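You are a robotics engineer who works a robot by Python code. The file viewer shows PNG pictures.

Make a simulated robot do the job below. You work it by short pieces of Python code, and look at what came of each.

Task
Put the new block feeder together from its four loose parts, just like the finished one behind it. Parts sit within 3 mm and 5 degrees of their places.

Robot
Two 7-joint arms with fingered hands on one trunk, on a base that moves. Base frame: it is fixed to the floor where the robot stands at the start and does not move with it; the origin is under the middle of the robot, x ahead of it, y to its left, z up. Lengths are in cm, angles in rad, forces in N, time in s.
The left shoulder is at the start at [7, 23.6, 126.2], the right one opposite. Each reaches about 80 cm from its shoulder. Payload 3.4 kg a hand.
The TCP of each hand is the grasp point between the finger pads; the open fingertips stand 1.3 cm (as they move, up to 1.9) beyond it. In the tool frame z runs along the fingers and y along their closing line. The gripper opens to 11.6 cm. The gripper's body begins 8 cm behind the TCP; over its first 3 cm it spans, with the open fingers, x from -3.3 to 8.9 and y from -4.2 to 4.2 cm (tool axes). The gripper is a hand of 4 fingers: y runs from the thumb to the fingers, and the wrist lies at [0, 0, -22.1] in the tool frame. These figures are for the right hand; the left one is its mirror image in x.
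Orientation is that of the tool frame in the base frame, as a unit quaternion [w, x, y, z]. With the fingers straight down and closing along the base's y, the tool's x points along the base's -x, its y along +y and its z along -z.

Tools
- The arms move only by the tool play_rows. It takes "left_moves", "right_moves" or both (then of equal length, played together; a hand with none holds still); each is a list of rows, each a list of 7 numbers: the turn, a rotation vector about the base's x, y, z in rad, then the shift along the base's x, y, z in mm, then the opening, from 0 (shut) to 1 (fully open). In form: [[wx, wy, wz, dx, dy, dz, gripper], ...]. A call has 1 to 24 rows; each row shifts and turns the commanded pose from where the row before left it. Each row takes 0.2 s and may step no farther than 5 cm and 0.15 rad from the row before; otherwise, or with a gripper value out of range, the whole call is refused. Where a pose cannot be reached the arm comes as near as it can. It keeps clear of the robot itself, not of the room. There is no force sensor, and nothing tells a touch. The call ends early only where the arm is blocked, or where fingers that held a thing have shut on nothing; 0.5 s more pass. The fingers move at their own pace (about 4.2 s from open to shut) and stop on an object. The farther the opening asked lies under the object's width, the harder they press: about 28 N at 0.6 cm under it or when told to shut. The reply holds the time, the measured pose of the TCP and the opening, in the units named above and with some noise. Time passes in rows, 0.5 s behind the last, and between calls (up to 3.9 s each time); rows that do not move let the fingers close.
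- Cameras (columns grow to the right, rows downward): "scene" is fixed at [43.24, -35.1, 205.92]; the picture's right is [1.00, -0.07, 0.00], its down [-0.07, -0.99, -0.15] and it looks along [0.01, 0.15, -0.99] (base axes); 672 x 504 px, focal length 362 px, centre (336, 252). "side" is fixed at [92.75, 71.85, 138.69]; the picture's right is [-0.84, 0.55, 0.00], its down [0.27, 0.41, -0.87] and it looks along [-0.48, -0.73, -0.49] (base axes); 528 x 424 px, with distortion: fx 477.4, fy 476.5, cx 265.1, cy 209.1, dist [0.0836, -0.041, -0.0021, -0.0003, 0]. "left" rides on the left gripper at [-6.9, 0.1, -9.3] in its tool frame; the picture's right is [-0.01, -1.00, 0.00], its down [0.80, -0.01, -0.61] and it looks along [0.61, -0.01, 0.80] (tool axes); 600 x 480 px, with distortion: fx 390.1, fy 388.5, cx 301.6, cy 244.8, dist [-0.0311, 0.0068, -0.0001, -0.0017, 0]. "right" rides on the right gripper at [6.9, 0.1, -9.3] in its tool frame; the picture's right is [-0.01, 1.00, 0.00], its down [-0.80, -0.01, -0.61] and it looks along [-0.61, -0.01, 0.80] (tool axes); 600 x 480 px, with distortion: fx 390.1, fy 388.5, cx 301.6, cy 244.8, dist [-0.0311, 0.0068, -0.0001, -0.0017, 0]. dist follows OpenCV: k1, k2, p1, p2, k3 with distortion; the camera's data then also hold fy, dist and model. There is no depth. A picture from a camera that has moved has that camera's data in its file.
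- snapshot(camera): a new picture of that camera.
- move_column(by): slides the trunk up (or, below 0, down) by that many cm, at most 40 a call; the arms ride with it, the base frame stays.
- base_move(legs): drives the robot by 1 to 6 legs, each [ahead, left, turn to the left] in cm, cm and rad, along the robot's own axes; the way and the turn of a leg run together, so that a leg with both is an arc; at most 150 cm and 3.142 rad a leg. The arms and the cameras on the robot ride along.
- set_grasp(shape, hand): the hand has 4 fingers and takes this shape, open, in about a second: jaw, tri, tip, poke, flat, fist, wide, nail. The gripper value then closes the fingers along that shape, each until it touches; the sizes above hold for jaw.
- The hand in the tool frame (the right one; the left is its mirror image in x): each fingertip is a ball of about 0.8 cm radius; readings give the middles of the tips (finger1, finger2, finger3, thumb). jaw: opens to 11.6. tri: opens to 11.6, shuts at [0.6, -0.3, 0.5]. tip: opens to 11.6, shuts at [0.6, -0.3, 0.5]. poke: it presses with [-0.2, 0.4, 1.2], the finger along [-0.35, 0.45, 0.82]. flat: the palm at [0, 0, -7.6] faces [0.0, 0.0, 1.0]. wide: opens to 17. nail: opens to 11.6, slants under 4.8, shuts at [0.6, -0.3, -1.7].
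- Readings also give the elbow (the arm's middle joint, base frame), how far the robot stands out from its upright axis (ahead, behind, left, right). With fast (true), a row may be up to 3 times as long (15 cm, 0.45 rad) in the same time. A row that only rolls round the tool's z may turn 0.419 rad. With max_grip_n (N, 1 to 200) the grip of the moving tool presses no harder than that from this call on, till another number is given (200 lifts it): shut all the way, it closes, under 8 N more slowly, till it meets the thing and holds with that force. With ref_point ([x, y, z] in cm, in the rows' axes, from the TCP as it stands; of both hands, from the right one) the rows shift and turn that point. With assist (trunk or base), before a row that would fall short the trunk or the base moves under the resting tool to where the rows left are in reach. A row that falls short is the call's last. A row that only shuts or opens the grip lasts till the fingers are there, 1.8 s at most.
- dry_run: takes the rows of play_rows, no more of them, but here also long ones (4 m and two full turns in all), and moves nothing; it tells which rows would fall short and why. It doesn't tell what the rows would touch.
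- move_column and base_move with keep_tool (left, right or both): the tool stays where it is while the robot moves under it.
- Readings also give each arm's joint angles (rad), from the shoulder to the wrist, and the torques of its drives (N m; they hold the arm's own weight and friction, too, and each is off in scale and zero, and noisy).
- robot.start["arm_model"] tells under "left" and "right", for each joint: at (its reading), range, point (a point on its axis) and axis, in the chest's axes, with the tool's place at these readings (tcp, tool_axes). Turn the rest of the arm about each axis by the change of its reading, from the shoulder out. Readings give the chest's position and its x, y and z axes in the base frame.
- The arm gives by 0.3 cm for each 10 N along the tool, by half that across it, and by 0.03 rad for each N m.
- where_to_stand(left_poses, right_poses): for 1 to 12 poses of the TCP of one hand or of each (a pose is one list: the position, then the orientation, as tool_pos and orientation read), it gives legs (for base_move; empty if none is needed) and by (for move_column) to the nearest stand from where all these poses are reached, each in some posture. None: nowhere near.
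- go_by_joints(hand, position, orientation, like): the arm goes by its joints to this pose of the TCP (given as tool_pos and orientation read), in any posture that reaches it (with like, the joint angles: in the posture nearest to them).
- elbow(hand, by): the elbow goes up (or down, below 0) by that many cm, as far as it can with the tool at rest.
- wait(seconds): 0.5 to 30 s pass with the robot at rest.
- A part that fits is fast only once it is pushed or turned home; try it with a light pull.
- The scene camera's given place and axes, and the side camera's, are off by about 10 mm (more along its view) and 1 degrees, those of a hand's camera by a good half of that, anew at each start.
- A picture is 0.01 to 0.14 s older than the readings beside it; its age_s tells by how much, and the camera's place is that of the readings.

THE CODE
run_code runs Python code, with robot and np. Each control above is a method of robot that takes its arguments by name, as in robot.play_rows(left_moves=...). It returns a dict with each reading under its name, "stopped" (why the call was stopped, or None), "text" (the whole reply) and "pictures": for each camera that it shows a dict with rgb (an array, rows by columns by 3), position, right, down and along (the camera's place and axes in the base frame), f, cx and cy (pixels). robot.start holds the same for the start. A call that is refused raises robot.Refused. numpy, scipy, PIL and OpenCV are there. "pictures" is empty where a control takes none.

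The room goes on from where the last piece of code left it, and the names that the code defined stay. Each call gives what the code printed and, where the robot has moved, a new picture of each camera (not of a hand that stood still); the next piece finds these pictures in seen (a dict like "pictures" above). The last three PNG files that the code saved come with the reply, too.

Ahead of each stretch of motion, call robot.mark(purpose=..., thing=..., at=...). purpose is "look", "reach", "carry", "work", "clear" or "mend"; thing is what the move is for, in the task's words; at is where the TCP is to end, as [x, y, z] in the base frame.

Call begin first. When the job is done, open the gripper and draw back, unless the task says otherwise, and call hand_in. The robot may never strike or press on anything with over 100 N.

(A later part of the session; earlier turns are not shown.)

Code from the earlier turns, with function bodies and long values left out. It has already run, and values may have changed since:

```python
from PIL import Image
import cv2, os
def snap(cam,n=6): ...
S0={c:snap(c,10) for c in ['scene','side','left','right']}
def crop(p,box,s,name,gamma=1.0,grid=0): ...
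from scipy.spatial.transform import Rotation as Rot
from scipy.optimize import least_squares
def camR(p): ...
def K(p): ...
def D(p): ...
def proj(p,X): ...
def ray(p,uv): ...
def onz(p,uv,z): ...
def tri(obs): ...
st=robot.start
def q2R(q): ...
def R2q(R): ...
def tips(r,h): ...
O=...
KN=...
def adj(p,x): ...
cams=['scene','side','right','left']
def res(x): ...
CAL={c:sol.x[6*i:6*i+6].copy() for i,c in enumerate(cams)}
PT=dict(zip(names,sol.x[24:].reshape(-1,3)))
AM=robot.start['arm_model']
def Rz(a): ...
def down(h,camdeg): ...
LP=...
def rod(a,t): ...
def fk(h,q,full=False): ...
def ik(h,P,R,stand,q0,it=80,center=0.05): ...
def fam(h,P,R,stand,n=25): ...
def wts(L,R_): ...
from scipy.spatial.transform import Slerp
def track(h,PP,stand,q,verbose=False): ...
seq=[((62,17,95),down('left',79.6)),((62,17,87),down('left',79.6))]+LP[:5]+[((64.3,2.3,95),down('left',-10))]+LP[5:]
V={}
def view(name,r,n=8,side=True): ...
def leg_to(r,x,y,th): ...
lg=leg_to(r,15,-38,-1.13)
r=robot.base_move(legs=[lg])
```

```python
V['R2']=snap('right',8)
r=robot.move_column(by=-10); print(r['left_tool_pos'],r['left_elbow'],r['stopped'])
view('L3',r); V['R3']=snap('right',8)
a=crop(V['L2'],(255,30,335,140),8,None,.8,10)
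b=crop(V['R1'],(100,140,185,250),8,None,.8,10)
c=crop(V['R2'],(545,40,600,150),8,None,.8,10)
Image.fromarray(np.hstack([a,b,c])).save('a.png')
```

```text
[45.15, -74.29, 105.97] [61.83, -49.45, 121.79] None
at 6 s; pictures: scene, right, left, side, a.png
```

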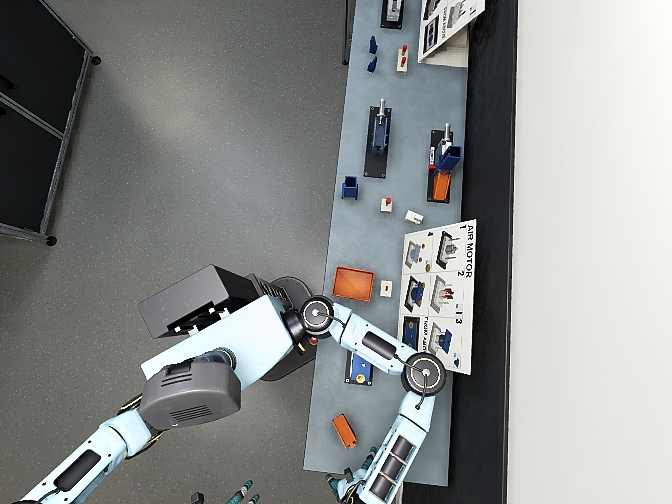

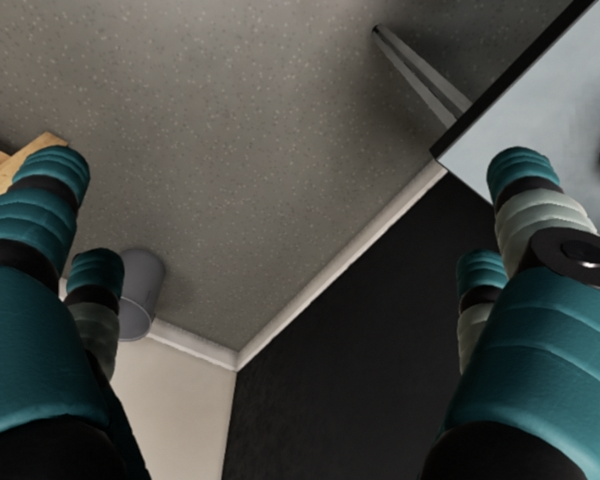

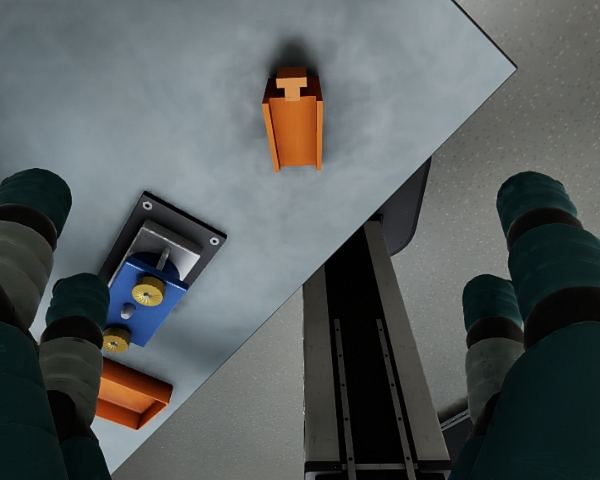

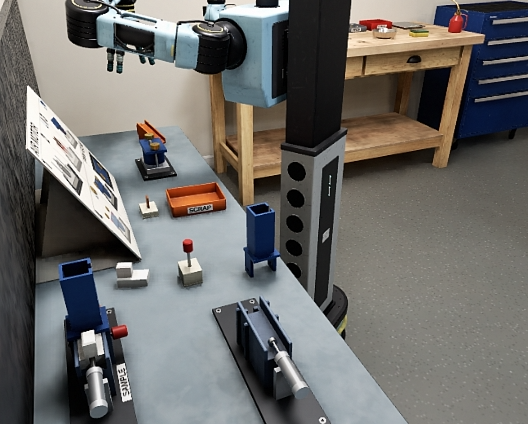

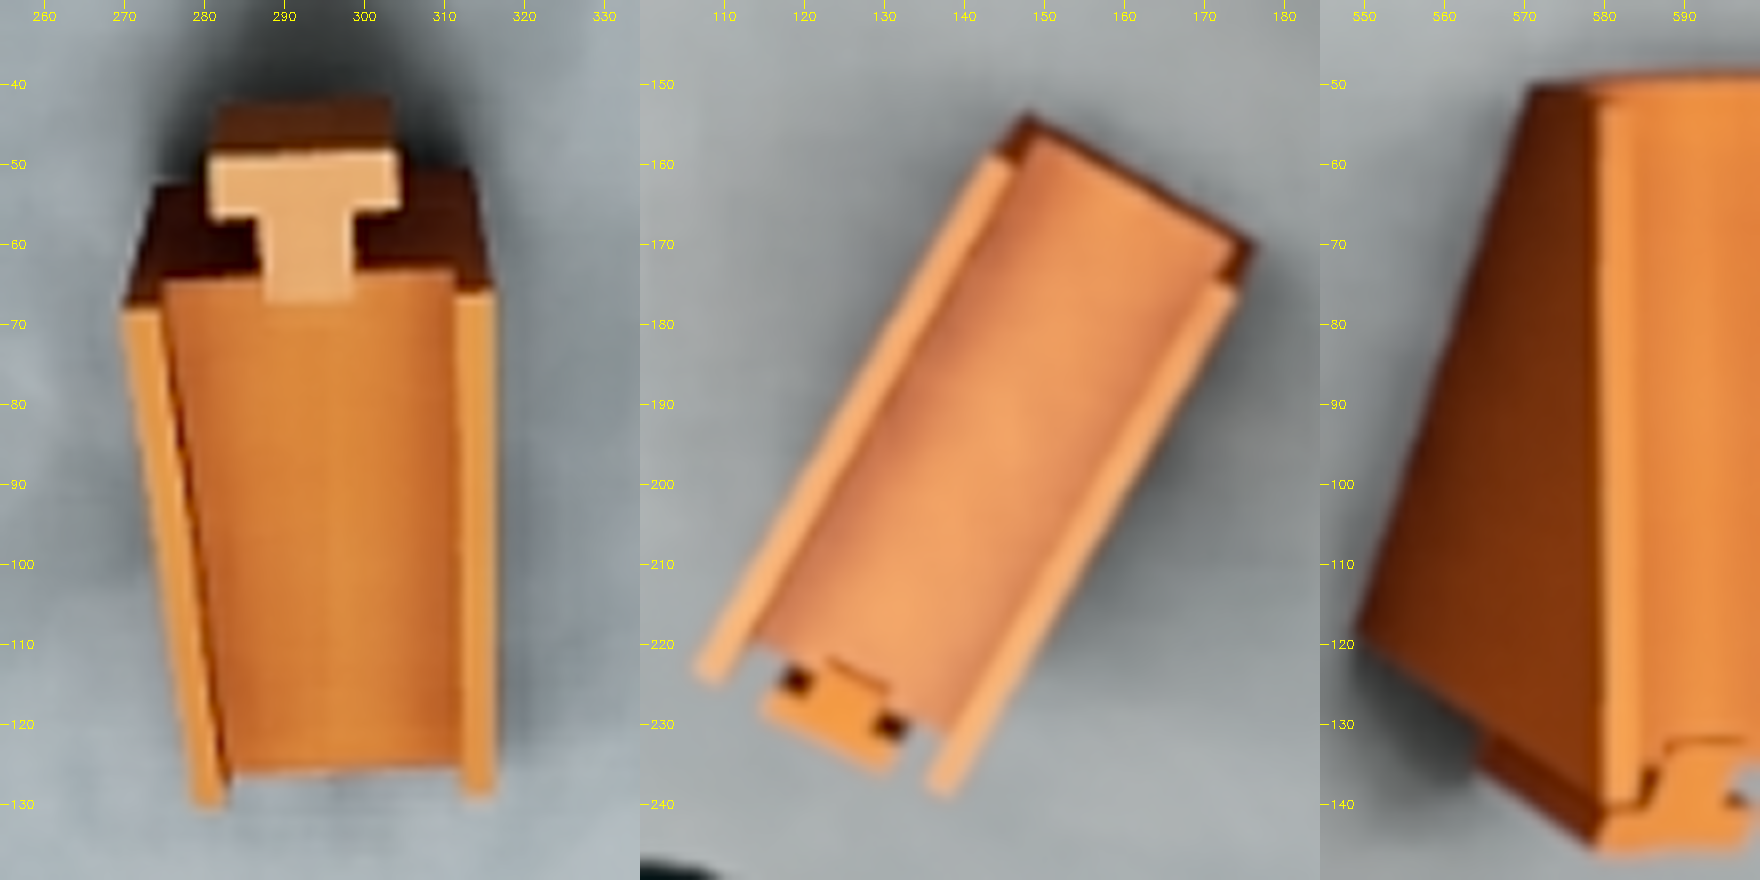

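```python
V['R0']=S0['right']; V['SC0']=S0['scene']; V['SD0']=S0['side']
for k in ['L0','L1','L2','L3']:
    p=V[k]; P_,R_=p['tool']; print(k,p['position'],p['along'],p['right'],R_.T@(p['position']-P_),camR(p)[2]@R_,camR(p)[0]@R_)
from scipy.spatial import ConvexHull
from scipy.ndimage import map_coordinates, gaussian_filter
PR={}; SIG={}; PRI={}
def par(n,v,s=None):
    PR[n]=np.array(v,float) if np.ndim(v) else float(v)
    if s is not None: SIG[n]=np.array(s,float); PRI[n]=np.array(v,float)
def camof(k): return {'L':'left','R':'right'}.get(k[0]) or ('scene' if k[:2]=='SC' else 'side')
for c in cams:
    s=1 if c in('scene','side') else .55
    par('cal_'+c,np.zeros(6),s*np.array([.8,.8,1.5,.014,.014,.014])); PR['cal_'+c]=CAL[c].copy()
def RV(w): return cv2.Rodrigues(np.array(w,float))[0]
def cam(k,P=None):
    P=P or PR; p=V[k]
    if 'R' not in p: p['R']=camR(p)
    x=P['cal_'+camof(k)]+P.get('d_'+k,0); R=p['R']
    return {'position':p['position']+x[:3]@R,'R':RV(x[3:]).T@R,'f':p['f'],'fy':p.get('fy',p['f']),'cx':p['cx'],'cy':p['cy'],'dist':D(p)}
_camR=camR
def camR(p): return p['R'] if 'R' in p else _camR(p)
def box(a0,a1,b0,b1,z0,z1,z1b=None):
    z1b=z1 if z1b is None else z1b
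    return [[a0,b0,z0],[a1,b0,z0],[a1,b1,z0],[a0,b1,z0],[a0,b0,z1],[a1,b0,z1b],[a1,b1,z1b],[a0,b1,z1]]
BE=[(0,1),(1,2),(2,3),(3,0),(4,5),(5,6),(6,7),(7,4),(0,4),(1,5),(2,6),(3,7)]
def chute(P):
    L,W,t,h0,h1,rim,nw,nl,tw,tl,th=[P['c_'+n] for n in 'L W t h0 h1 rim nw nl tw tl th'.split()]
    return np.array([box(-L,0,-W+t,W-t,0,h0,h1),box(-L,0,-W,-W+t,0,h0+rim,h1+rim),box(-L,0,W-t,W,0,h0+rim,h1+rim),box(-.3,nl,-nw,nw,0,th),box(nl,tl,-tw,tw,0,th)])
for n,v in dict(L=8,W=2,t=.4,h0=.4,h1=5,rim=.9,nw=.5,nl=.55,tw=1.05,tl=1.15,th=5).items(): par('c_'+n,v,1.)
par('zt',82,1.)
GEO={'chute':chute}
def pose(P,pn):
    x=P[pn]
    if len(x)==3: return np.array([x[0],x[1],P['zt']]),Rz(x[2])
    return x[:3],RV([x[3],x[4],0])@Rz(x[5])
def W(P,pn,X):
    t,R=pose(P,pn); return np.array(X)@R.T+t
def visible(X,o,solids,eps=.02):
    vis=np.ones(len(X),bool); d=o-X
    for s in solids:
        eq=ConvexHull(s).equations; a=X@eq[:,:3].T+eq[:,3]+eps; b=d@eq[:,:3].T
        with np.errstate(all='ignore'): t=-a/b
        lo=np.where(b<0,t,-np.inf).max(1); hi=np.where(b>0,t,np.inf).min(1)
        vis&=~(np.maximum(lo,0)<np.minimum(hi,1))
    return vis
DIRS=np.array([[i,j,k] for i in(-1,1) for j in(-1,1) for k in(-2,2)])*.015
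def samples(k,g,pn,step=2.5,occ=()):
    c=cam(k); G=GEO[g](PR); Gw=W(PR,pn,G); out=[]
    for si,s in enumerate(Gw):
        uv=proj(c,s)
        for i,j in BE:
            n=int(min(120,np.linalg.norm(uv[i]-uv[j])/step))
            for t in (np.arange(n)+.5)/max(n,1): out.append((si*8+i,si*8+j,t))
    out=np.array(out); I=out[:,0].astype(int);J=out[:,1].astype(int);T=out[:,2:3]
    F=G.reshape(-1,3); Xl=F[I]*(1-T)+F[J]*T
    cnt=np.zeros((len(Xl),8),bool)
    for s in G:
        eq=ConvexHull(s).equations; cnt|=(((Xl[:,None]+DIRS)@eq[:,:3].T+eq[:,3])<0).all(2)
    ok=np.isin(cnt.sum(1),[1,2,3,6])
    X=W(PR,pn,Xl); sol=list(Gw)
    for g2,p2 in occ: sol+=list(W(PR,p2,GEO[g2](PR)))
    ok&=visible(X,c['position'],sol)&(((X-c['position'])@c['R'][2])>1)
    uv=proj(c,X); h,w=V[k]['rgb'].shape[:2]; ok&=(uv[:,0]>3)&(uv[:,0]<w-4)&(uv[:,1]>3)&(uv[:,1]<h-4)
    d=proj(c,X+.01*(Gw.reshape(-1,3)[J]-Gw.reshape(-1,3)[I]))-uv; d/=np.linalg.norm(d,axis=1)[:,None]
    return I[ok],J[ok],T[ok],uv[ok],np.stack([-d[ok,1],d[ok,0]],1)
def fmask(k):
    p=V[k]
    if 'fm' not in p:
        a=p['f32']; m=((a[...,1]>1.35*a[...,0]+4)&(a[...,1]>.8*a[...,2])).astype(np.uint8)
        m=cv2.morphologyEx(m,cv2.MORPH_OPEN,np.ones((3,3),np.uint8))
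        if camof(k) in('left','right'): m=cv2.morphologyEx(m,cv2.MORPH_CLOSE,np.ones((45,1),np.uint8))
        p['fm']=cv2.dilate(m,np.ones((7,7),np.uint8))>0
    return p['fm']
def match(k,g,pn,rad=2.5,thr=6,occ=(),only=None):
    I,J,T,uv,n=samples(k,g,pn,occ=occ); im=V[k]['f32']; s=np.arange(-rad-1,rad+1.01,.25); tg=np.stack([n[:,1],-n[:,0]],1); prof=0
    for o in(-1,0,1):
        q=uv[:,None]+s[None,:,None]*n[:,None]+o*tg[:,None]
        prof=prof+np.stack([map_coordinates(im[...,ch],[q[...,1],q[...,0]],order=1,mode='nearest') for ch in range(3)],2)/3
    gr=np.linalg.norm(prof[:,6:]-prof[:,:-6],axis=2)/1.5; ss=s[3:-3]
    gr=gaussian_filter(gr,(0,1.2)); pk=np.zeros_like(gr,bool); pk[:,1:-1]=(gr[:,1:-1]>=gr[:,2:])&(gr[:,1:-1]>gr[:,:-2])
    b=np.argmax(gr*pk*np.exp(-.5*(ss/rad)**2),1); ar=np.arange(len(b)); b=np.clip(b,1,len(ss)-2)
    g0,g1,g2=gr[ar,b-1],gr[ar,b],gr[ar,b+1]; off=ss[b]+.25*np.clip(.5*(g0-g2)/(g0-2*g1+g2-1e-9),-1,1)
    ok=pk[ar,b]&(g1>thr)&~fmask(k)[uv[:,1].astype(int),uv[:,0].astype(int)]
    # drop samples with another near-parallel edge close by
    dv=uv[None]-uv[:,None]; dn=np.abs((dv*n[:,None]).sum(2)); dt=np.abs((dv*tg[:,None]).sum(2))
    ok&=~((dn<1.8)&(dn>.15)&(dt<1.5)&(np.abs(n@n.T)>.8)).any(1)
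    if only is not None: ok&=np.isin(I//8,only)
    return dict(k=k,g=g,pn=pn,I=I[ok],J=J[ok],T=T[ok],uv=(uv+off[:,None]*n)[ok],n=n[ok])
def eres(m,P):
    F=W(P,m['pn'],GEO[m['g']](P)).reshape(-1,3); X=F[m['I']]*(1-m['T'])+F[m['J']]*m['T']
    return ((proj(cam(m['k'],P),X)-m['uv'])*m['n']).sum(1) if len(X) else np.zeros(0)
def solve(free,M=(),pts=(),extra=None,es=.8,show=True):
    sz=[np.size(PR[n]) for n in free]; ix=np.r_[0,np.cumsum(sz)]
    def un(x):
        P=dict(PR)
        for n,a,b in zip(free,ix[:-1],ix[1:]): P[n]=x[a:b].copy() if np.ndim(PR[n]) else float(x[a])
        return P
    def f(x):
        P=un(x); r=[eres(m,P)/es for m in M]
        for k,fn,uv in pts: r.append((proj(cam(k,P),fn(P))[0]-uv)/.6)
        r=np.concatenate(r) if r else np.zeros(0); r=[np.sign(r)*np.sqrt(2*(np.sqrt(1+r*r*4)-1))/2]
        for n in free:
            if n in SIG: r.append(np.atleast_1d((P[n]-PRI[n])/SIG[n]))
        if extra: r.append(np.atleast_1d(extra(P)))
        return np.concatenate(r)
    s=least_squares(f,np.concatenate([np.atleast_1d(PR[n]) for n in free]),x_scale='jac',max_nfev=25)
    PR.update(un(s.x))
    if show:
        sd_=np.sqrt(np.diag(np.linalg.pinv(s.jac.T@s.jac)))
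        print('; '.join(f"{n}={PR[n]:.3f}±{sd_[a]:.3f}" for n,a in zip(free,ix) if not np.ndim(PR[n])))
        for n,a,b in zip(free,ix[:-1],ix[1:]):
            if np.ndim(PR[n]) and not n.startswith('X_'): print(n,np.round(PR[n],4),'±',sd_[a:b])
        print([(m['k'],m['g'],len(m['I']),round(float(np.median(np.abs(eres(m,PR)))),2)) for m in M if len(m['I'])])
def over(k,objs,bx=None,s=None,name=None,gamma=.7,size=800,pts=None):
    U=[samples(k,g,pn,step=1.5,occ=[o for o in objs if o!=(g,pn)])[3] for g,pn in objs]; A=np.vstack(U); h,w=V[k]['rgb'].shape[:2]
    if bx is None: bx=(int(max(0,A[:,0].min()-12)),int(max(0,A[:,1].min()-12)),int(min(w,A[:,0].max()+12)),int(min(h,A[:,1].max()+12)))
    s=s or max(1,size//max(bx[3]-bx[1],bx[2]-bx[0])); a=crop(V[k],bx,s,None,gamma,10 if s>3 else 20)
    if pts is not None: U.append(proj(cam(k),pts))
    for uv,col in zip(U,[(0,255,0),(255,0,255),(0,255,255),(255,0,0),(255,255,0)]):
        for u,v in uv: cv2.circle(a,(int((u-bx[0]+.5)*s),int((v-bx[1]+.5)*s)),1 if s>3 else 0,col,-1)
    if name: Image.fromarray(a).save(name)
    return a
def hcat(L,name):
    h=max(a.shape[0] for a in L); Image.fromarray(np.hstack([np.pad(a,((0,h-a.shape[0]),(0,4),(0,0))) for a in L])).save(name)
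def vx(g,pn,s,i): return lambda P:W(P,pn,GEO[g](P)[s,i])
par('chute0',[45.3,-73.5,-1.1])
cp=[('L2',vx('chute','chute0',2,6),(269.7,68.5)),('L2',vx('chute','chute0',1,5),(316.3,66)),('L2',vx('chute','chute0',2,7),(278.5,130.7)),('L2',vx('chute','chute0',1,4),(316.3,129.2)),
('L2',vx('chute','chute0',4,6),(280.3,49)),('L2',vx('chute','chute0',4,5),(304,48.2)),('L2',vx('chute','chute0',4,4),(304.5,55.5)),('L2',vx('chute','chute0',2,2),(274,52.5)),('L2',vx('chute','chute0',1,1),(313.3,50.7)),
('R1',vx('chute','chute0',2,6),(138.3,239.5)),('R1',vx('chute','chute0',1,5),(106,223.3)),('R1',vx('chute','chute0',2,7),(174.5,176)),('R1',vx('chute','chute0',1,4),(143,158.5)),('R1',vx('chute','chute0',1,0),(147.5,153.5)),
('R2',vx('chute','chute0',1,0),(570.7,50.3)),('R2',vx('chute','chute0',1,1),(549,119)),('R2',vx('chute','chute0',1,5),(580,140.5)),('R2',vx('chute','chute0',1,4),(579.3,52)),('R2',vx('chute','chute0',4,5),(578.5,146))]
# common points
O2={n:{ {'scene':'SC0','side':'SD0','right':'R0','left':'L0'}[c]:uv for c,uv in O[n].items()} for n in O if not n.startswith(('chute','tray'))}
O2['am1'].update(L1=(541.5,43),L2=(228,192.5),L3=(214,240.3),R1=(357.5,128))
O2['am2'].update(L2=(173.3,160.5),L3=(147.3,205),R1=(369,181.5))
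def refine(k,uv,rad=5):
    im=V[k]['f32'].mean(2)
    for it in range(3):
        yy,xx=np.mgrid[:im.shape[0],:im.shape[1]]; m=(xx-uv[0])**2+(yy-uv[1])**2<rad**2; w=np.clip(im-np.percentile(im[m],20),0,None)*m; w=np.minimum(w,.6*w.max())
        uv=((w*xx).sum()/w.sum(),(w*yy).sum()/w.sum())
    return uv
for n in['am1','am2']:
    for k in O2[n]:
        if k[0] in 'LR': O2[n][k]=refine(k,O2[n][k],6)
gp=[]
for n in O2:
    par('X_'+n,PT[n])
    for k,uv in O2[n].items(): gp.append((k,(lambda P,n=n:P['X_'+n]),uv))
for c,X,uv in KN: gp.append(({'scene':'SC0','side':'SD0'}[c],(lambda P,X=X:X),uv))
CD=[n for n in PR if n.startswith('c_')]; XN=[n for n in PR if n.startswith('X_')]; CL=['cal_'+c for c in cams]
solve(CL+XN+CD+['zt','chute0'],pts=gp+cp)
hcat([over(k,[('chute','chute0')],size=700) for k in['L3','R1','R2']],'a.png')
```

```text
L0 [ 52.36  12.17 125.18] [-0.608 -0.006 -0.794] [ 0.01 -1.    0.  ] [-7.021 -0.21  -9.284] [ 0.606 -0.006  0.795] [-0.01 -1.   -0.  ]
L1 [ 64.39 -24.62 125.17] [-0.546  0.265 -0.795] [-0.438 -0.899  0.001] [-6.967 -0.084 -9.117] [ 0.608 -0.004  0.794] [-0.007 -1.     0.001]
L2 [ 48.15 -80.77 125.06] [-0.262  0.549 -0.793] [-0.902 -0.431  0.   ] [-6.952  0.05  -9.247] [ 0.605 -0.008  0.796] [-0.009 -1.    -0.003]
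L3 [ 48.12 -80.64 115.21] [-0.262  0.547 -0.795] [-0.902 -0.432 -0.   ] [-6.995 -0.01  -9.252] [ 0.605 -0.004  0.796] [-0.009 -1.     0.001]
c_L=7.583±0.083; c_W=2.207±0.041; c_t=0.400±1.000; c_h0=0.552±0.584; c_h1=5.071±0.584; c_rim=1.123±0.582; c_nw=0.500±1.000; c_nl=0.642±0.069; c_tw=1.123±0.041; c_tl=1.308±0.053; c_th=4.750±0.162; zt=82.647±0.297
cal_scene [ 0.806 -1.105 -2.527  0.019 -0.006  0.015] ± [0.554 0.522 0.499 0.005 0.005 0.004]
cal_side [-0.135  0.284 -1.365  0.005  0.002 -0.014] ± [0.347 0.335 0.575 0.004 0.004 0.005]
cal_right [ 0.44   0.033 -0.683  0.009  0.002 -0.01 ] ± [0.285 0.308 0.211 0.005 0.005 0.002]
cal_left [ 1.226  0.915 -3.084 -0.02  -0.006 -0.009] ± [0.281 0.301 0.482 0.006 0.005 0.006]
chute0 [ 44.318 -73.029  -1.057] ± [0.261 0.2   0.009]
[]
at 6 s; pictures: a.png
```

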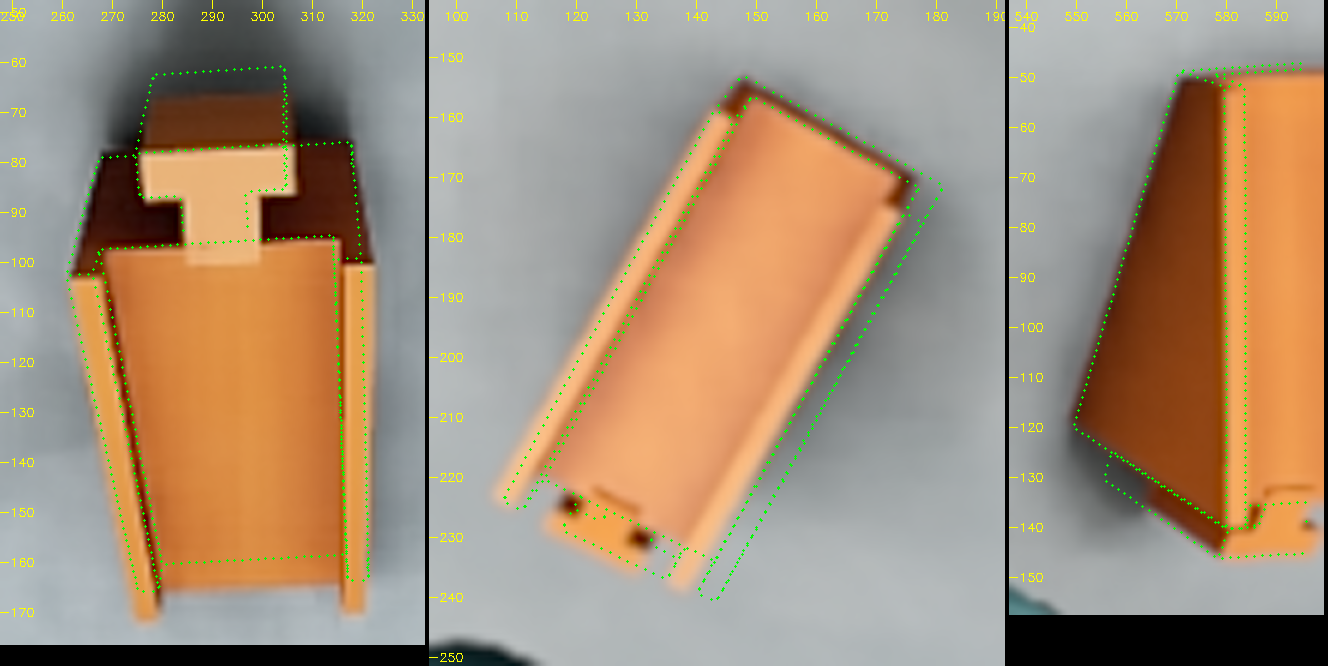

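```python
a=crop(V['L1'],(0,155,130,340),5,None,.6,10); b=crop(V['L3'],(450,155,600,340),5,None,.6,10)
hcat([a,b],'a.png')
```

```text
at 6 s; pictures: a.png
```

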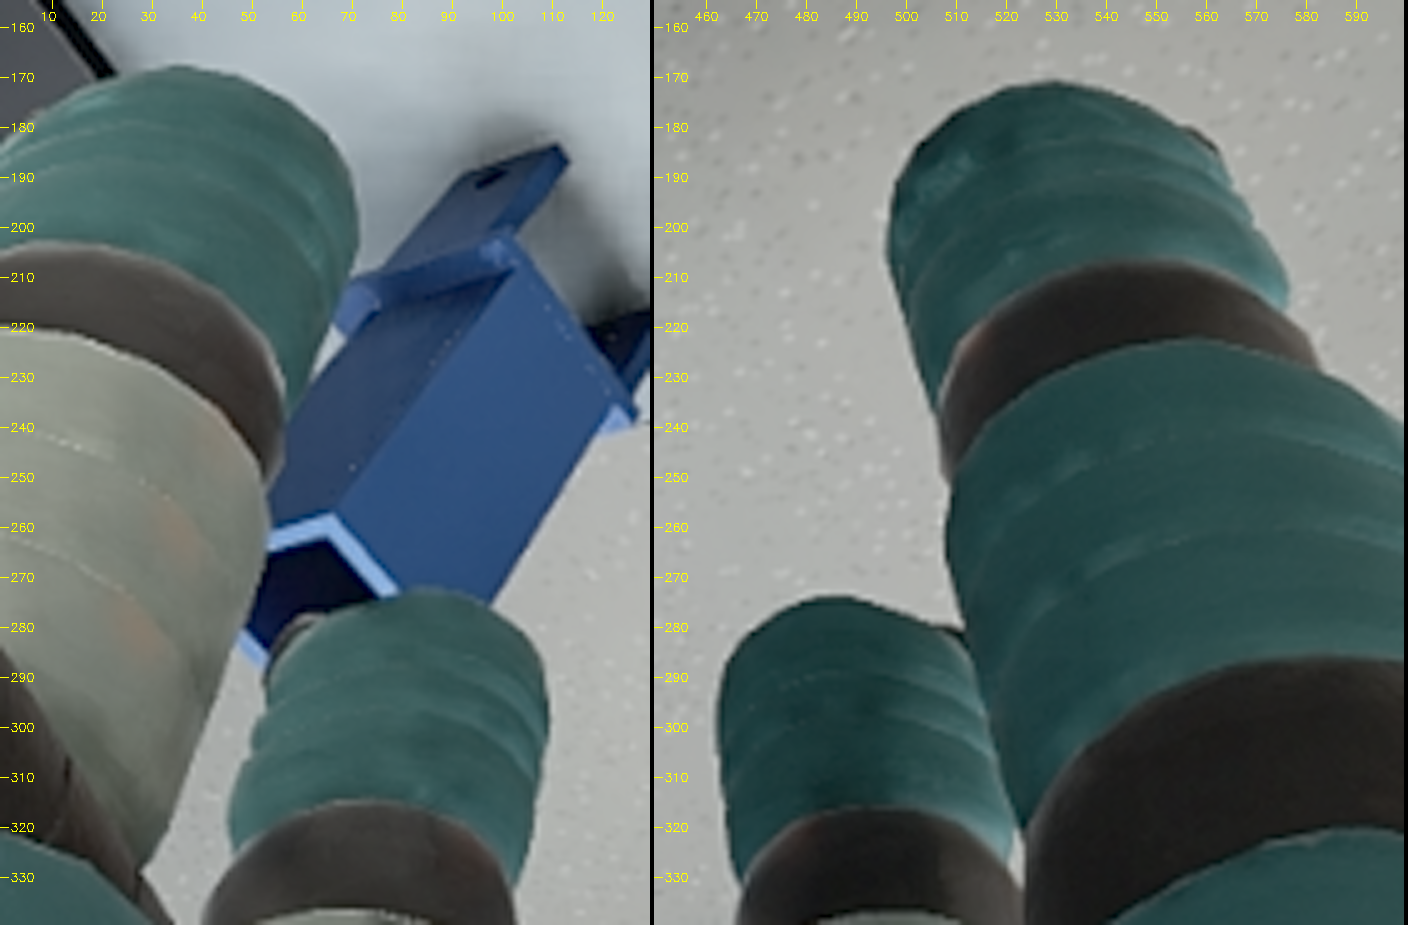

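```python
def mount(h):
    s=-1 if h=='left' else 1
    al=np.array([-s*.606,-.006,.7955]); al/=np.linalg.norm(al); ri=np.array([-.01,s*1.,0]); ri-=al*(ri@al); ri/=np.linalg.norm(ri)
    return np.array([s*6.94,.07,-9.27]),np.array([ri,np.cross(al,ri),al])
def toolof(p,h='left'):
    m,Rm=mount(h); R=camR(p).T@Rm; return p['position']-R@m,R
for h,k,k0 in[('left','LT','L0'),('right','RT','R0')]:
    V[k]=dict(V[k0]); V[k]['position'],V[k]['R']=mount(h)
def outline(k,c,r,a0,a1):
    im=V[k]['f32']; out=[]
    for a in np.radians(np.linspace(a0,a1,8)):
        s=np.arange(r-8,r+8,.25); u=c[0]+s*np.cos(a); v=c[1]-s*np.sin(a)
        pr=map_coordinates(im[...,0],[v,u],order=1); g=np.abs(np.gradient(gaussian_filter(pr,2))); i=np.argmax(g); out.append((u[i],v[i]))
    return out
TO=[('LT',(-1.9,6.6,.5),outline('L0',(38,200),33,-5,95)),('LT',(1.9,6.6,.5),outline('L0',(84,297),25,-5,95)),('LT',(1.9,-6.6,.5),outline('L0',(487,299),25,85,185)),('LT',(-1.9,-6.6,.5),outline('L0',(528,203),32,85,185)),
('RT',(1.9,-6.6,.5),outline('R1',(57,178),32,-5,95)),('RT',(-1.9,-6.6,.5),outline('R1',(100,273),25,-5,85)),('RT',(-1.9,6.6,.5),outline('R0',(481,274),25,95,185)),('RT',(1.9,6.6,.5),outline('R2',(518,179),32,85,185))]
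par('tipr',.8,.03); par('tipo',[0,0.],[.05,.05])
def tipres(P):
    r=[]
    for k,X,pts in TO:
        c=cam(k,P); X=np.array(X)+[0,P['tipo'][0]*np.sign(X[1]),P['tipo'][1]]
        for uv in pts:
            o,d=ray(c,uv); r.append((np.linalg.norm(np.cross(X-o,d))-P['tipr'])/.04)
    return np.array(r)
STD={'L1':1,'R1':1,'L2':2,'L3':2,'R2':2,'R3':2}; BP={1:np.array([12.2,-12.5,0]),2:np.array([14.8,-38.4,0])}
for i in(1,2): par('b%d'%i,[0,0,0.],[1,1,.02])
def cam(k,P=None):
    P=P or PR; p=V[k]
    if 'R' not in p: p['R']=camR(p)
    x=P['cal_'+camof(k)]+P.get('d_'+k,0); R=p['R']; pos=p['position']+x[:3]@R; R=RV(x[3:]).T@R
    if k in STD:
        b=P['b%d'%STD[k]]; Q=rod([0,0,1],b[2]); pos=Q@(pos-BP[STD[k]])+BP[STD[k]]+[b[0],b[1],0]; R=R@Q.T
    return {'position':pos,'R':R,'f':p['f'],'fy':p.get('fy',p['f']),'cx':p['cx'],'cy':p['cy'],'dist':D(p)}
def Rz(a): return rod([0,0,1],a)
def chute(P):
    L,W,t,h0,h1,rim,nw,nl,tw,tl,th,tb=[P['c_'+n] for n in 'L W t h0 h1 rim nw nl tw tl th tb'.split()]
    return np.array([box(-L,0,-W+t,W-t,0,h0,h1),box(-L,0,-W,-W+t,0,h0+rim,h1+rim),box(-L,0,W-t,W,0,h0+rim,h1+rim),box(-.3,nl,-nw,nw,tb,th),box(nl,tl,-tw,tw,tb,th)])
GEO['chute']=chute; par('c_tb',2,1.); CD.append('c_tb')
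solve(CL+XN+CD+['zt','chute0','b1','b2','tipr','tipo'],pts=gp+cp,extra=tipres)
for it in range(2):
    M=[match(k,'chute','chute0',rad=3-it) for k in['L2','L3','R1','R2','SC0']]
    solve(CL+XN+CD+['zt','chute0','b1','b2','tipr','tipo'],M,pts=gp+cp,extra=tipres,show=it==1)
print(tipres(PR).std())
hcat([over(k,[('chute','chute0')],size=600) for k in['L3','R1','R2']],'a.png')
```

```text
c_L=7.489±0.066; c_W=2.063±0.032; c_t=0.400±1.000; c_h0=0.505±0.582; c_h1=5.144±0.581; c_rim=1.149±0.582; c_nw=0.500±1.000; c_nl=0.628±0.069; c_tw=1.075±0.034; c_tl=1.253±0.055; c_th=4.974±0.146; c_tb=2.000±1.000; zt=82.336±0.237; tipr=0.801±0.021
cal_scene [-0.27  -0.932 -2.045  0.022  0.009  0.006] ± [0.457 0.505 0.456 0.005 0.005 0.004]
cal_side [ 0.197 -0.165 -1.459  0.001 -0.005 -0.002] ± [0.373 0.302 0.582 0.004 0.004 0.003]
cal_right [ 0.172  0.026  0.173 -0.006  0.014 -0.006] ± [0.048 0.059 0.072 0.003 0.003 0.002]
cal_left [ 0.471  0.57  -1.068  0.019  0.003  0.002] ± [0.074 0.069 0.077 0.004 0.004 0.002]
chute0 [ 48.83  -71.37   -1.039] ± [0.439 0.406 0.013]
b1 [0.756 0.175 0.049] ± [0.528 0.441 0.012]
b2 [3.18  1.94  0.019] ± [0.342 0.514 0.013]
tipo [-0.267 -0.009] ± [0.027 0.049]
[]
c_L=7.430±0.037; c_W=2.069±0.011; c_t=0.391±0.013; c_h0=0.472±0.057; c_h1=5.082±0.057; c_rim=1.171±0.050; c_nw=0.527±0.017; c_nl=0.641±0.029; c_tw=1.048±0.013; c_tl=1.264±0.019; c_th=4.952±0.048; c_tb=2.169±0.106; zt=82.722±0.152; tipr=0.740±0.018
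cal_scene [-0.142 -0.698 -1.934  0.025  0.008  0.004] ± [0.435 0.455 0.38  0.004 0.004 0.003]
cal_side [ 0.136 -0.053 -1.469  0.002 -0.003 -0.006] ± [0.356 0.31  0.558 0.004 0.004 0.003]
cal_right [ 0.1    0.134  0.074 -0.002  0.019 -0.004] ± [0.035 0.053 0.066 0.003 0.002 0.002]
cal_left [ 0.425  0.37  -0.934  0.008  0.007 -0.001] ± [0.026 0.046 0.073 0.002 0.002 0.002]
chute0 [ 48.839 -70.882  -1.049] ± [0.289 0.276 0.009]
b1 [1.13  0.296 0.047] ± [0.434 0.341 0.009]
b2 [3.232 2.12  0.022] ± [0.281 0.383 0.009]
tipo [-0.284 -0.007] ± [0.025 0.049]
[('L2', 'chute', 142, 0.12), ('L3', 'chute', 139, 0.31), ('R1', 'chute', 137, 0.38), ('R2', 'chute', 136, 0.21), ('SC0', 'chute', 6, 0.44)]
3.9797606015777496
at 6 s; pictures: a.png
```

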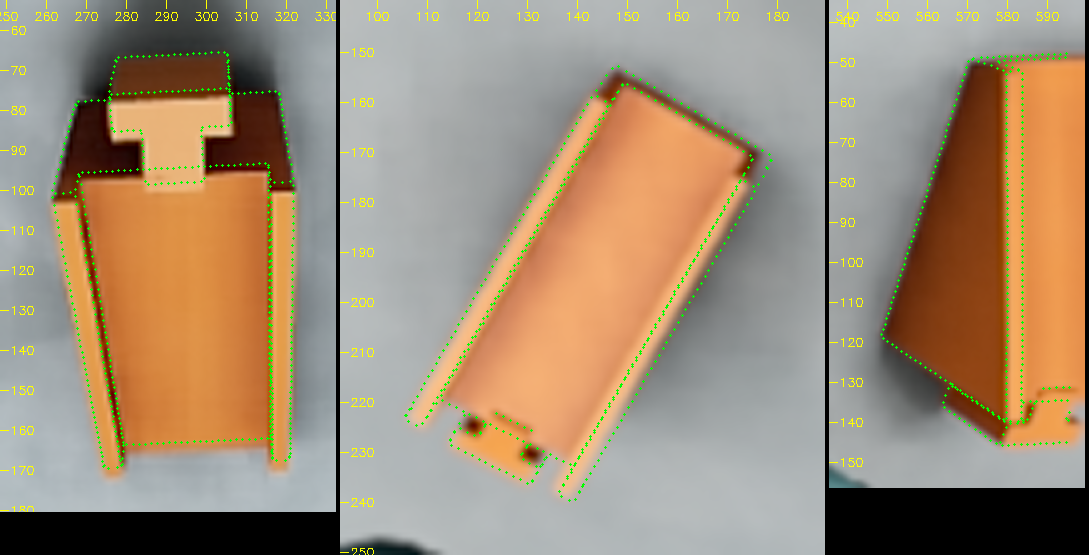

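```python
for n in['am1','am2']:
    for k in['L2','L3']: O2[n].pop(k)
O2['am2']['L2']=refine('L2',(132,232),4)
O2['am3']=dict(SC0=(346.8,380),L2=refine('L2',(228,192.5),5),L3=refine('L3',(214,240.3),6),R1=refine('R1',(256,155),6))
O2['am4']=dict(SC0=(369,382.7),SD0=(138.3,159.7),L2=refine('L2',(173.3,160.5),5),L3=refine('L3',(147.3,205),6))
O2['sign2'].update(R1=(353.5,235.5),L2=(79.5,178))
O2['pinhole'].update(L1=(58,102.5)); O2['pintop'].update(L1=(28,122))
par('X_am3',[46,-57,82.5]);par('X_am4',[53,-58,82.5]); XN=[n for n in PR if n.startswith('X_')]
def mkgp():
    gp=[]
    for n in O2:
        for k,uv in O2[n].items(): gp.append((k,(lambda P,n=n:P['X_'+n]),uv))
    for c,X,uv in KN: gp.append(({'scene':'SC0','side':'SD0'}[c],(lambda P,X=X:X),uv))
    return gp
gp=mkgp()
solve(['cal_left','cal_right','tipr','tipo'],extra=tipres); print(tipres(PR).reshape(8,8))
solve(CL+XN+CD+['zt','chute0','b1','b2'],pts=gp+cp)
for n in O2: print(n,{k:np.round(proj(cam(k),PR['X_'+n])[0]-uv,1).tolist() for k,uv in O2[n].items() if np.abs(proj(cam(k),PR['X_'+n])[0]-uv).max()>.7})
```

```text
tipr=0.807±0.022
cal_left [ 0.547  0.643 -0.986  0.025 -0.002  0.002] ± [0.089 0.082 0.082 0.005 0.005 0.002]
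cal_right [ 0.304 -0.244  0.288 -0.027  0.006 -0.01 ] ± [0.08  0.079 0.082 0.006 0.005 0.002]
tipo [-0.305  0.005] ± [0.031 0.05 ]
[]
[[ 6.003  0.021 -5.059 -6.906 -5.353 -1.438  3.003  7.889]
 [10.001  4.354 -1.091 -5.074 -5.427 -3.523  0.416  5.019]
 [ 5.428  0.375 -3.729 -5.861 -5.106 -0.945  4.479 10.094]
 [ 8.289  3.083 -1.686 -5.75  -7.189 -4.777  0.226  6.102]
 [ 0.5    0.177  0.289  0.073 -0.327 -1.042 -1.448 -2.036]
 [-2.085 -1.772 -1.052  0.241  0.634  1.204  1.863  2.119]
 [ 2.211  1.942  1.317  0.827  0.16  -0.973 -1.685 -2.344]
 [-2.409 -1.779 -1.222 -0.775 -0.237 -0.024  0.153  1.96 ]]
c_L=7.529±0.060; c_W=2.026±0.024; c_t=0.400±1.000; c_h0=0.368±0.580; c_h1=5.296±0.580; c_rim=1.164±0.581; c_nw=0.500±1.000; c_nl=0.629±0.060; c_tw=1.037±0.032; c_tl=1.231±0.044; c_th=5.182±0.132; c_tb=2.000±1.000; zt=81.858±0.256
cal_scene [ 0.298 -0.693 -1.189  0.025  0.002  0.009] ± [0.509 0.497 0.415 0.005 0.005 0.003]
cal_side [-0.021  0.374 -0.157  0.01  -0.001 -0.005] ± [0.301 0.266 0.441 0.003 0.004 0.004]
cal_right [ 0.436  0.103 -0.302 -0.001  0.009 -0.009] ± [0.285 0.265 0.181 0.004 0.004 0.003]
cal_left [ 0.013 -0.635  0.357  0.004  0.008 -0.003] ± [0.238 0.216 0.242 0.004 0.004 0.004]
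chute0 [ 45.057 -73.812  -1.08 ] ± [0.288 0.387 0.008]
b1 [ 0.037 -0.172  0.001] ± [0.192 0.247 0.004]
b2 [ 0.042 -0.09  -0.005] ± [0.361 0.473 0.008]
[]
screwFL {}
screwFR {}
screwBL {}
sscrew {}
pinhole {}
pintop {}
hold1 {}
hold2 {}
push1 {}
push2 {}
magtop {}
magtop2 {}
magtop3 {}
smagtop {}
rodhead {'SC0': [0.8, 0.1]}
sign1 {}
sign2 {'SD0': [0.6, 3.1]}
sign3 {}
sign4 {'SC0': [-0.9, -0.0]}
am1 {}
am2 {'R0': [-0.1, -0.8]}
am3 {}
am4 {}
at 6 s; pictures: none, as the robot has not moved
```

```python
STD={}
PR['tipo']=np.zeros(2)
def dv(k,s=1):
    if 'd_'+k not in PR: par('d_'+k,np.zeros(6),s*np.array([.05,.05,.05,.001,.001,.001]))
    return 'd_'+k
DV=[dv(k) for k in['L1','L2','L3','R1','R2']]
solve(CL+XN+CD+['zt','chute0','tipr','tipo'],pts=gp+cp,extra=tipres,show=False)
for it in range(2):
    M=[match(k,'chute','chute0',rad=3-it) for k in['L2','L3','R1','R2']]
    solve(CL+XN+CD+['zt','chute0','tipr','tipo']+DV,M,pts=gp+cp,extra=tipres,show=it==1)
print(tipres(PR).reshape(8,8))
hcat([over(k,[('chute','chute0')],size=600) for k in['L3','R1','R2']],'a.png')
```

```text
c_L=7.497±0.026; c_W=2.015±0.006; c_t=0.416±0.010; c_h0=0.393±0.062; c_h1=5.330±0.054; c_rim=1.196±0.042; c_nw=0.512±0.015; c_nl=0.620±0.019; c_tw=1.012±0.011; c_tl=1.230±0.013; c_th=5.275±0.047; c_tb=2.198±0.076; zt=82.060±0.098; tipr=0.795±0.019
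cal_scene [ 0.172 -0.75  -1.021  0.024  0.002  0.012] ± [0.426 0.37  0.285 0.003 0.004 0.002]
cal_side [-0.137  0.322  0.141  0.011 -0.001 -0.001] ± [0.225 0.236 0.346 0.003 0.003 0.003]
cal_right [ 0.275  0.166 -0.448 -0.001  0.009 -0.009] ± [0.026 0.043 0.061 0.002 0.001 0.001]
cal_left [ 0.425 -0.627  0.345  0.003  0.004  0.003] ± [0.031 0.046 0.06  0.002 0.002 0.001]
chute0 [ 44.871 -73.697  -1.08 ] ± [0.056 0.061 0.002]
tipo [0.064 0.008] ± [0.027 0.048]
d_L1 [ 0.    -0.004 -0.023  0.     0.    -0.   ] ± [0.047 0.047 0.047 0.001 0.001 0.001]
d_L2 [-0.004  0.017  0.005 -0.    -0.    -0.   ] ± [0.04  0.042 0.044 0.001 0.001 0.001]
d_L3 [-0.001  0.019 -0.009  0.    -0.     0.   ] ± [0.038 0.041 0.043 0.001 0.001 0.001]
d_R1 [ 0.019  0.019  0.016 -0.     0.001 -0.   ] ± [0.042 0.041 0.047 0.001 0.001 0.001]
d_R2 [-0.025  0.017  0.03  -0.    -0.001  0.   ] ± [0.047 0.045 0.048 0.001 0.001 0.001]
[('L2', 'chute', 141, 0.06), ('L3', 'chute', 199, 0.11), ('R1', 'chute', 175, 0.12), ('R2', 'chute', 135, 0.11)]
[[ 0.316 -0.28  -0.044 -0.244 -0.299 -0.702 -0.525 -0.483]
 [-0.056 -0.503 -0.099  0.189 -0.157  0.281  0.383  0.249]
 [ 0.798  0.82   0.287 -0.078  0.034 -0.268 -0.517  0.06 ]
 [-0.227 -0.223 -0.417 -0.099 -0.055 -0.15  -0.227  0.306]
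 [ 0.016 -0.341 -0.044  0.055  0.064 -0.194 -0.073 -0.123]
 [ 0.3   -0.118 -0.137  0.484  0.254  0.332  0.639  0.657]
 [ 0.366  0.278 -0.011  0.024  0.037 -0.31  -0.153  0.039]
 [-0.508 -0.406 -0.349 -0.353 -0.172 -0.224 -0.16   1.822]]
at 6 s; pictures: a.png
```

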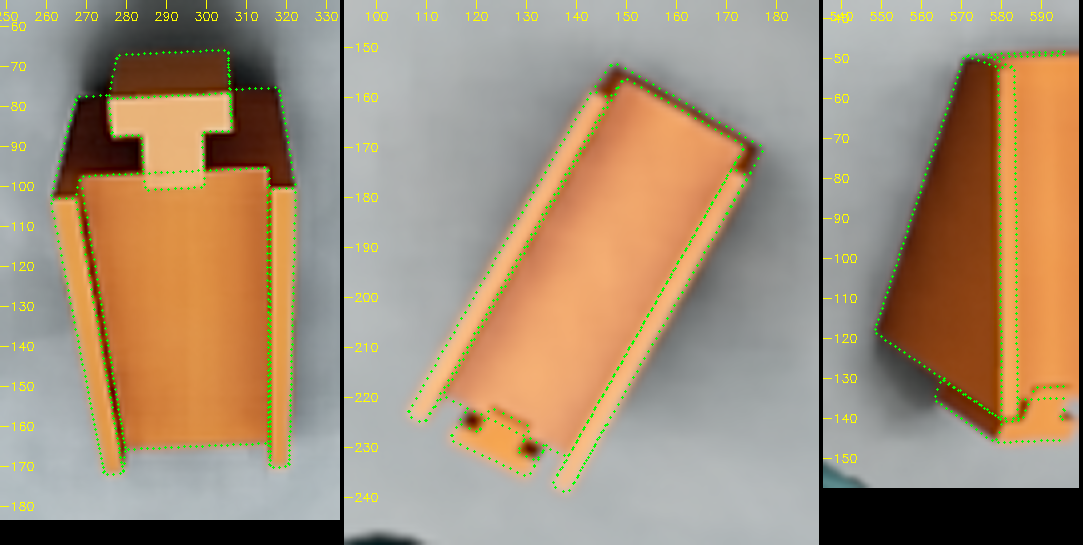

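```python
LAST={'r':r,'g':1.0}
def cur():
    r=LAST['r']; p=robot.snapshot(camera='left')['pictures']['left']; P1,R1=toolof(p)
    P2,R2=np.array(r['left_tool_pos']),q2R(r['left_orientation'])
    return (P1+P2)/2,Rot.from_matrix([R1,R2]).mean().as_matrix()
def plan(wps,v=3.5,w=.12,g=None,start=None,rnd=2.0,nmin=2,gfrac=.6):
    P0,R0=start or cur(); Ps=np.array([P0]+[np.array(a[0],float) for a in wps]); Rs=Rot.from_matrix([R0]+[a[1] for a in wps])
    seg=np.maximum(np.linalg.norm(np.diff(Ps,axis=0),axis=1)/v,(Rs[1:]*Rs[:-1].inv()).magnitude()/w)+1e-6
    seg*=np.array([a[2] if len(a)>2 else 1 for a in wps])
    s=np.r_[0,np.cumsum(seg)]; sl=Slerp(s,Rs); T=s[-1]; n=max(nmin,int(np.ceil(T+rnd))); rows=[]; Pp,Rp=P0,Rs[0]
    g0=LAST['g']; g=g0 if g is None else g
    for i in range(1,n+1):
        t=np.clip(i/n*(T+rnd)-np.linspace(0,rnd,15),0,T)
        P_=np.array([np.interp(t,s,Ps[:,j]).mean() for j in range(3)]); R_=sl(t).mean()
        rows.append([float(x) for x in np.r_[(R_*Rp.inv()).as_rotvec(),(P_-Pp)*10,g0+(g-g0)*min(1,i/(n*gfrac))]]); Pp,Rp=P_,R_
    return rows
def show(r):
    print({k:r.get(k) for k in['stopped','time_s','left_tool_pos','left_orientation','left_grip_width','left_fingertips','left_joint angles','left_joint torques','left_elbow']})
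def play(rows,quiet=False,**kw):
    for i in range(0,len(rows),24):
        r=robot.play_rows(left_moves=rows[i:i+24],**kw); LAST['r']=r; LAST['g']=rows[min(i+23,len(rows)-1)][6]
        if r['stopped']: print(r['text']); break
    if not quiet: show(r)
    return r
def dry(rows):
    k=int(np.ceil(len(rows)/24)); out=[]
    for i in range(0,len(rows),k):
        R_=Rot.identity(); d=np.zeros(3)
        for x in rows[i:i+k]: R_=Rot.from_rotvec(x[:3])*R_; d+=x[3:6]
        out.append([float(a) for a in np.r_[R_.as_rotvec(),d,x[6]]])
    print(len(rows),robot.dry_run(left_moves=out)['text'])
G=W(PR,'chute0',[-3.1,0,2.7]); RG=down('left',np.degrees(PR['chute0'][2])); print(G)
rows=plan([(G+[0,0,7],RG),(G,RG,2)],g=.58)
dry(rows)
robot.mark(purpose='reach',thing='orange chute of the block feeder',at=G.tolist())
r=play(rows); view('L4',r); print(cur())
over('L4',[('chute','chute0')],name='a.png');
```

```text
[ 43.41  -70.963  84.76 ]
11 every row is in reach
left fingertips at the last pose, as now bent (base frame): [[50.2, -69.4, 84.2], [48.4, -66.1, 84.2], [36.7, -72.3, 84.2], [38.5, -75.6, 84.2]]
{'stopped': None, 'time_s': 9.7, 'left_tool_pos': [43.48, -70.93, 84.65], 'left_orientation': [0.0, 0.515, 0.857, 0.001], 'left_grip_width': 6.7, 'left_fingertips': [[-1.85, 4.1, 0.45], [1.97, 4.08, 0.44], [1.92, -4.1, 0.51], [-1.89, -4.21, 0.54]], 'left_joint angles': [1.456, 0.716, -1.735, 1.944, -1.745, 1.381, -0.265], 'left_joint torques': [8.47, 1.46, 6.56, 2.18, -0.08, 0.16, -0.04], 'left_elbow': [63.28, -48.18, 113.07]}
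(array([ 43.456, -70.95 ,  84.635]), array([[-0.469,  0.883,  0.   ],
       [ 0.883,  0.469,  0.002],
       [ 0.001,  0.001, -1.   ]]))
at 10 s; pictures: scene, left, side, a.png
```

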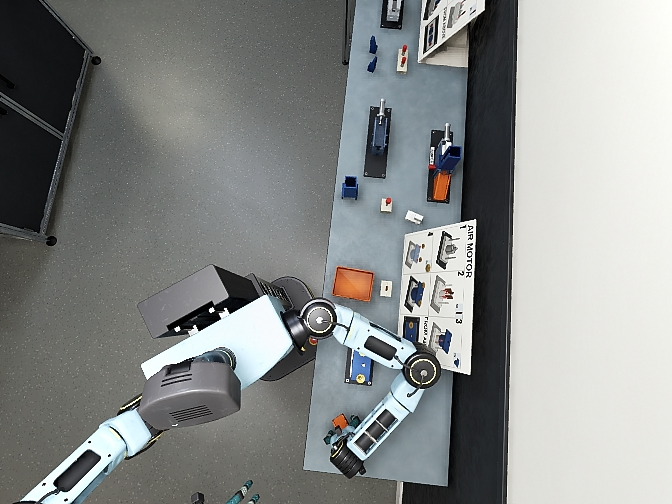

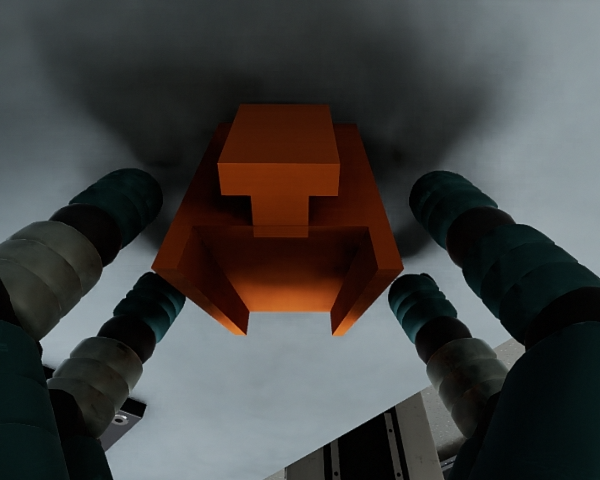

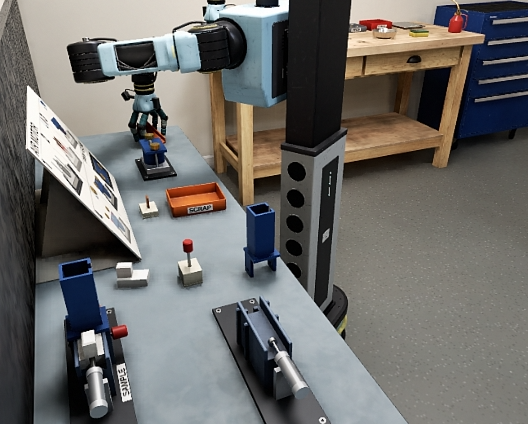

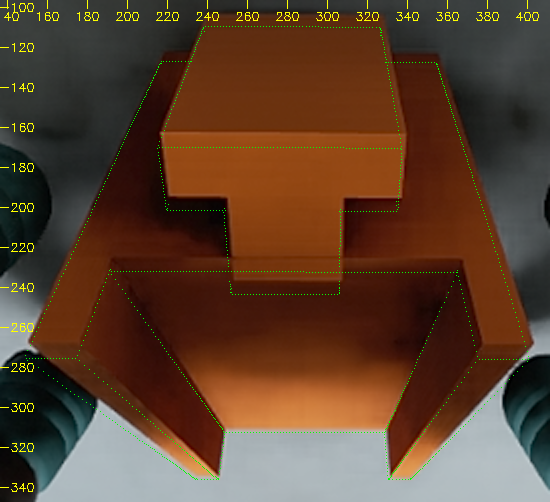

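```python
cp4=[('L4',vx('chute','chute0',*a),uv) for a,uv in [((2,6),(150.5,267)),((1,5),(403,268)),((2,7),(235.5,335)),((1,4),(343.5,335.5)),((4,6),(217,162)),((4,5),(339.5,163)),((4,4),(337,196)),((4,7),(220.5,195)),((2,2),(218.5,123)),((1,1),(355,123.5)),((4,2),(238.5,103.5))]]
DV.append(dv('L4'))
fr=CL+XN+CD+['zt','chute0','tipr','tipo']+DV
solve(fr,M,pts=gp+cp+cp4*3,extra=tipres,show=False)
for it in range(2):
    M=[match(k,'chute','chute0',rad=3-it,thr=4) for k in['L2','L3','R1','R2','L4']]
    solve(fr,M,pts=gp+cp,extra=tipres,show=it==1)
M_ch=M
def toolc(k):
    p=V[k]; x=PR.get('d_'+k,np.zeros(6)); R=camR(p)
    return toolof({'position':p['position']+x[:3]@R,'R':RV(x[3:]).T@R})
Pt,Rt=toolc('L4'); print((W(PR,'chute0',[[0,0,0],[-7.5,0,0]])-Pt)@Rt)
over('L4',[('chute','chute0')],name='a.png');
```

```text
c_L=7.484±0.018; c_W=2.012±0.005; c_t=0.408±0.003; c_h0=0.474±0.023; c_h1=5.350±0.023; c_rim=1.209±0.005; c_nw=0.509±0.003; c_nl=0.605±0.005; c_tw=1.017±0.003; c_tl=1.221±0.005; c_th=5.298±0.023; c_tb=2.157±0.022; zt=81.983±0.077; tipr=0.793±0.019
cal_scene [ 0.149 -0.798 -1.065  0.024  0.003  0.012] ± [0.418 0.365 0.274 0.003 0.004 0.002]
cal_side [-0.138  0.3    0.093  0.011 -0.001 -0.001] ± [0.223 0.232 0.323 0.002 0.003 0.003]
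cal_right [ 0.285  0.166 -0.438 -0.001  0.008 -0.009] ± [0.024 0.041 0.06  0.001 0.001 0.001]
cal_left [ 0.422 -0.604  0.352  0.004  0.004  0.003] ± [0.02  0.038 0.06  0.001 0.001 0.001]
chute0 [ 44.886 -73.752  -1.08 ] ± [0.034 0.041 0.002]
tipo [0.058 0.007] ± [0.027 0.048]
d_L1 [-0.    -0.002 -0.02   0.     0.    -0.   ] ± [0.046 0.046 0.047 0.001 0.001 0.001]
d_L2 [ 0.004  0.009 -0.002 -0.    -0.    -0.   ] ± [0.037 0.04  0.043 0.001 0.001 0.001]
d_L3 [ 0.007 -0.007 -0.027  0.     0.     0.   ] ± [0.034 0.036 0.041 0.001 0.001 0.001]
d_R1 [ 0.017  0.022  0.031 -0.     0.001 -0.   ] ± [0.041 0.041 0.046 0.001 0.001 0.001]
d_R2 [-0.032  0.025  0.025 -0.    -0.001  0.001] ± [0.046 0.045 0.047 0.001 0.001 0.001]
d_L4 [-0.017  0.042  0.027  0.     0.    -0.   ] ± [0.034 0.039 0.036 0.001 0.001 0.001]
[('L2', 'chute', 145, 0.09), ('L3', 'chute', 198, 0.1), ('R1', 'chute', 194, 0.14), ('R2', 'chute', 148, 0.15), ('L4', 'chute', 730, 0.09)]
[[-3.193 -0.038  2.636]
 [ 4.307 -0.058  2.646]]
at 10 s; pictures: a.png
```

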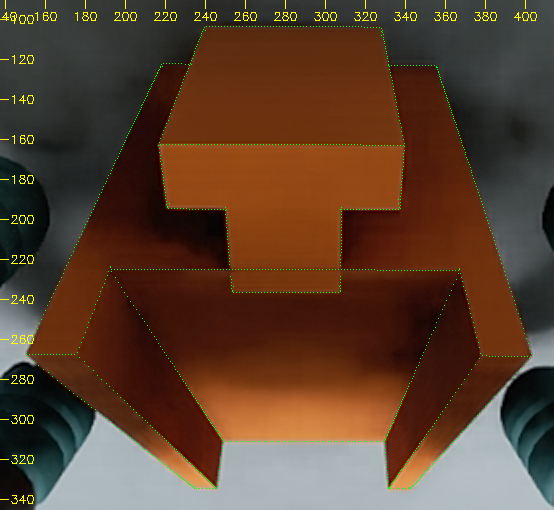

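```python
r=play([[0,0,0,0,0,0,0.0]],max_grip_n=20)
robot.mark(purpose='carry',thing='orange chute of the block feeder',at=[62,17.5,85.5])
if 3.5<r['left_grip_width']<4.3:
    P_,R_=cur()
    r=play(plan([(P_+[0,0,2],R_,2),(P_+[0,0,19],R_)]))
view('L5',r);
```

```text
{'stopped': None, 'time_s': 11.7, 'left_tool_pos': [43.48, -70.91, 84.64], 'left_orientation': [0.0, 0.515, 0.857, 0.001], 'left_grip_width': 3.42, 'left_fingertips': [[-1.9, 2.62, 0.57], [1.91, 2.5, 0.5], [1.85, -2.51, 0.32], [-1.88, -2.46, 0.39]], 'left_joint angles': [1.454, 0.716, -1.735, 1.944, -1.745, 1.381, -0.265], 'left_joint torques': [8.78, 1.32, 6.49, 2.01, 0.03, 0.13, -0.08], 'left_elbow': [63.28, -48.18, 113.07]}
at 12 s; pictures: scene, left, side
```

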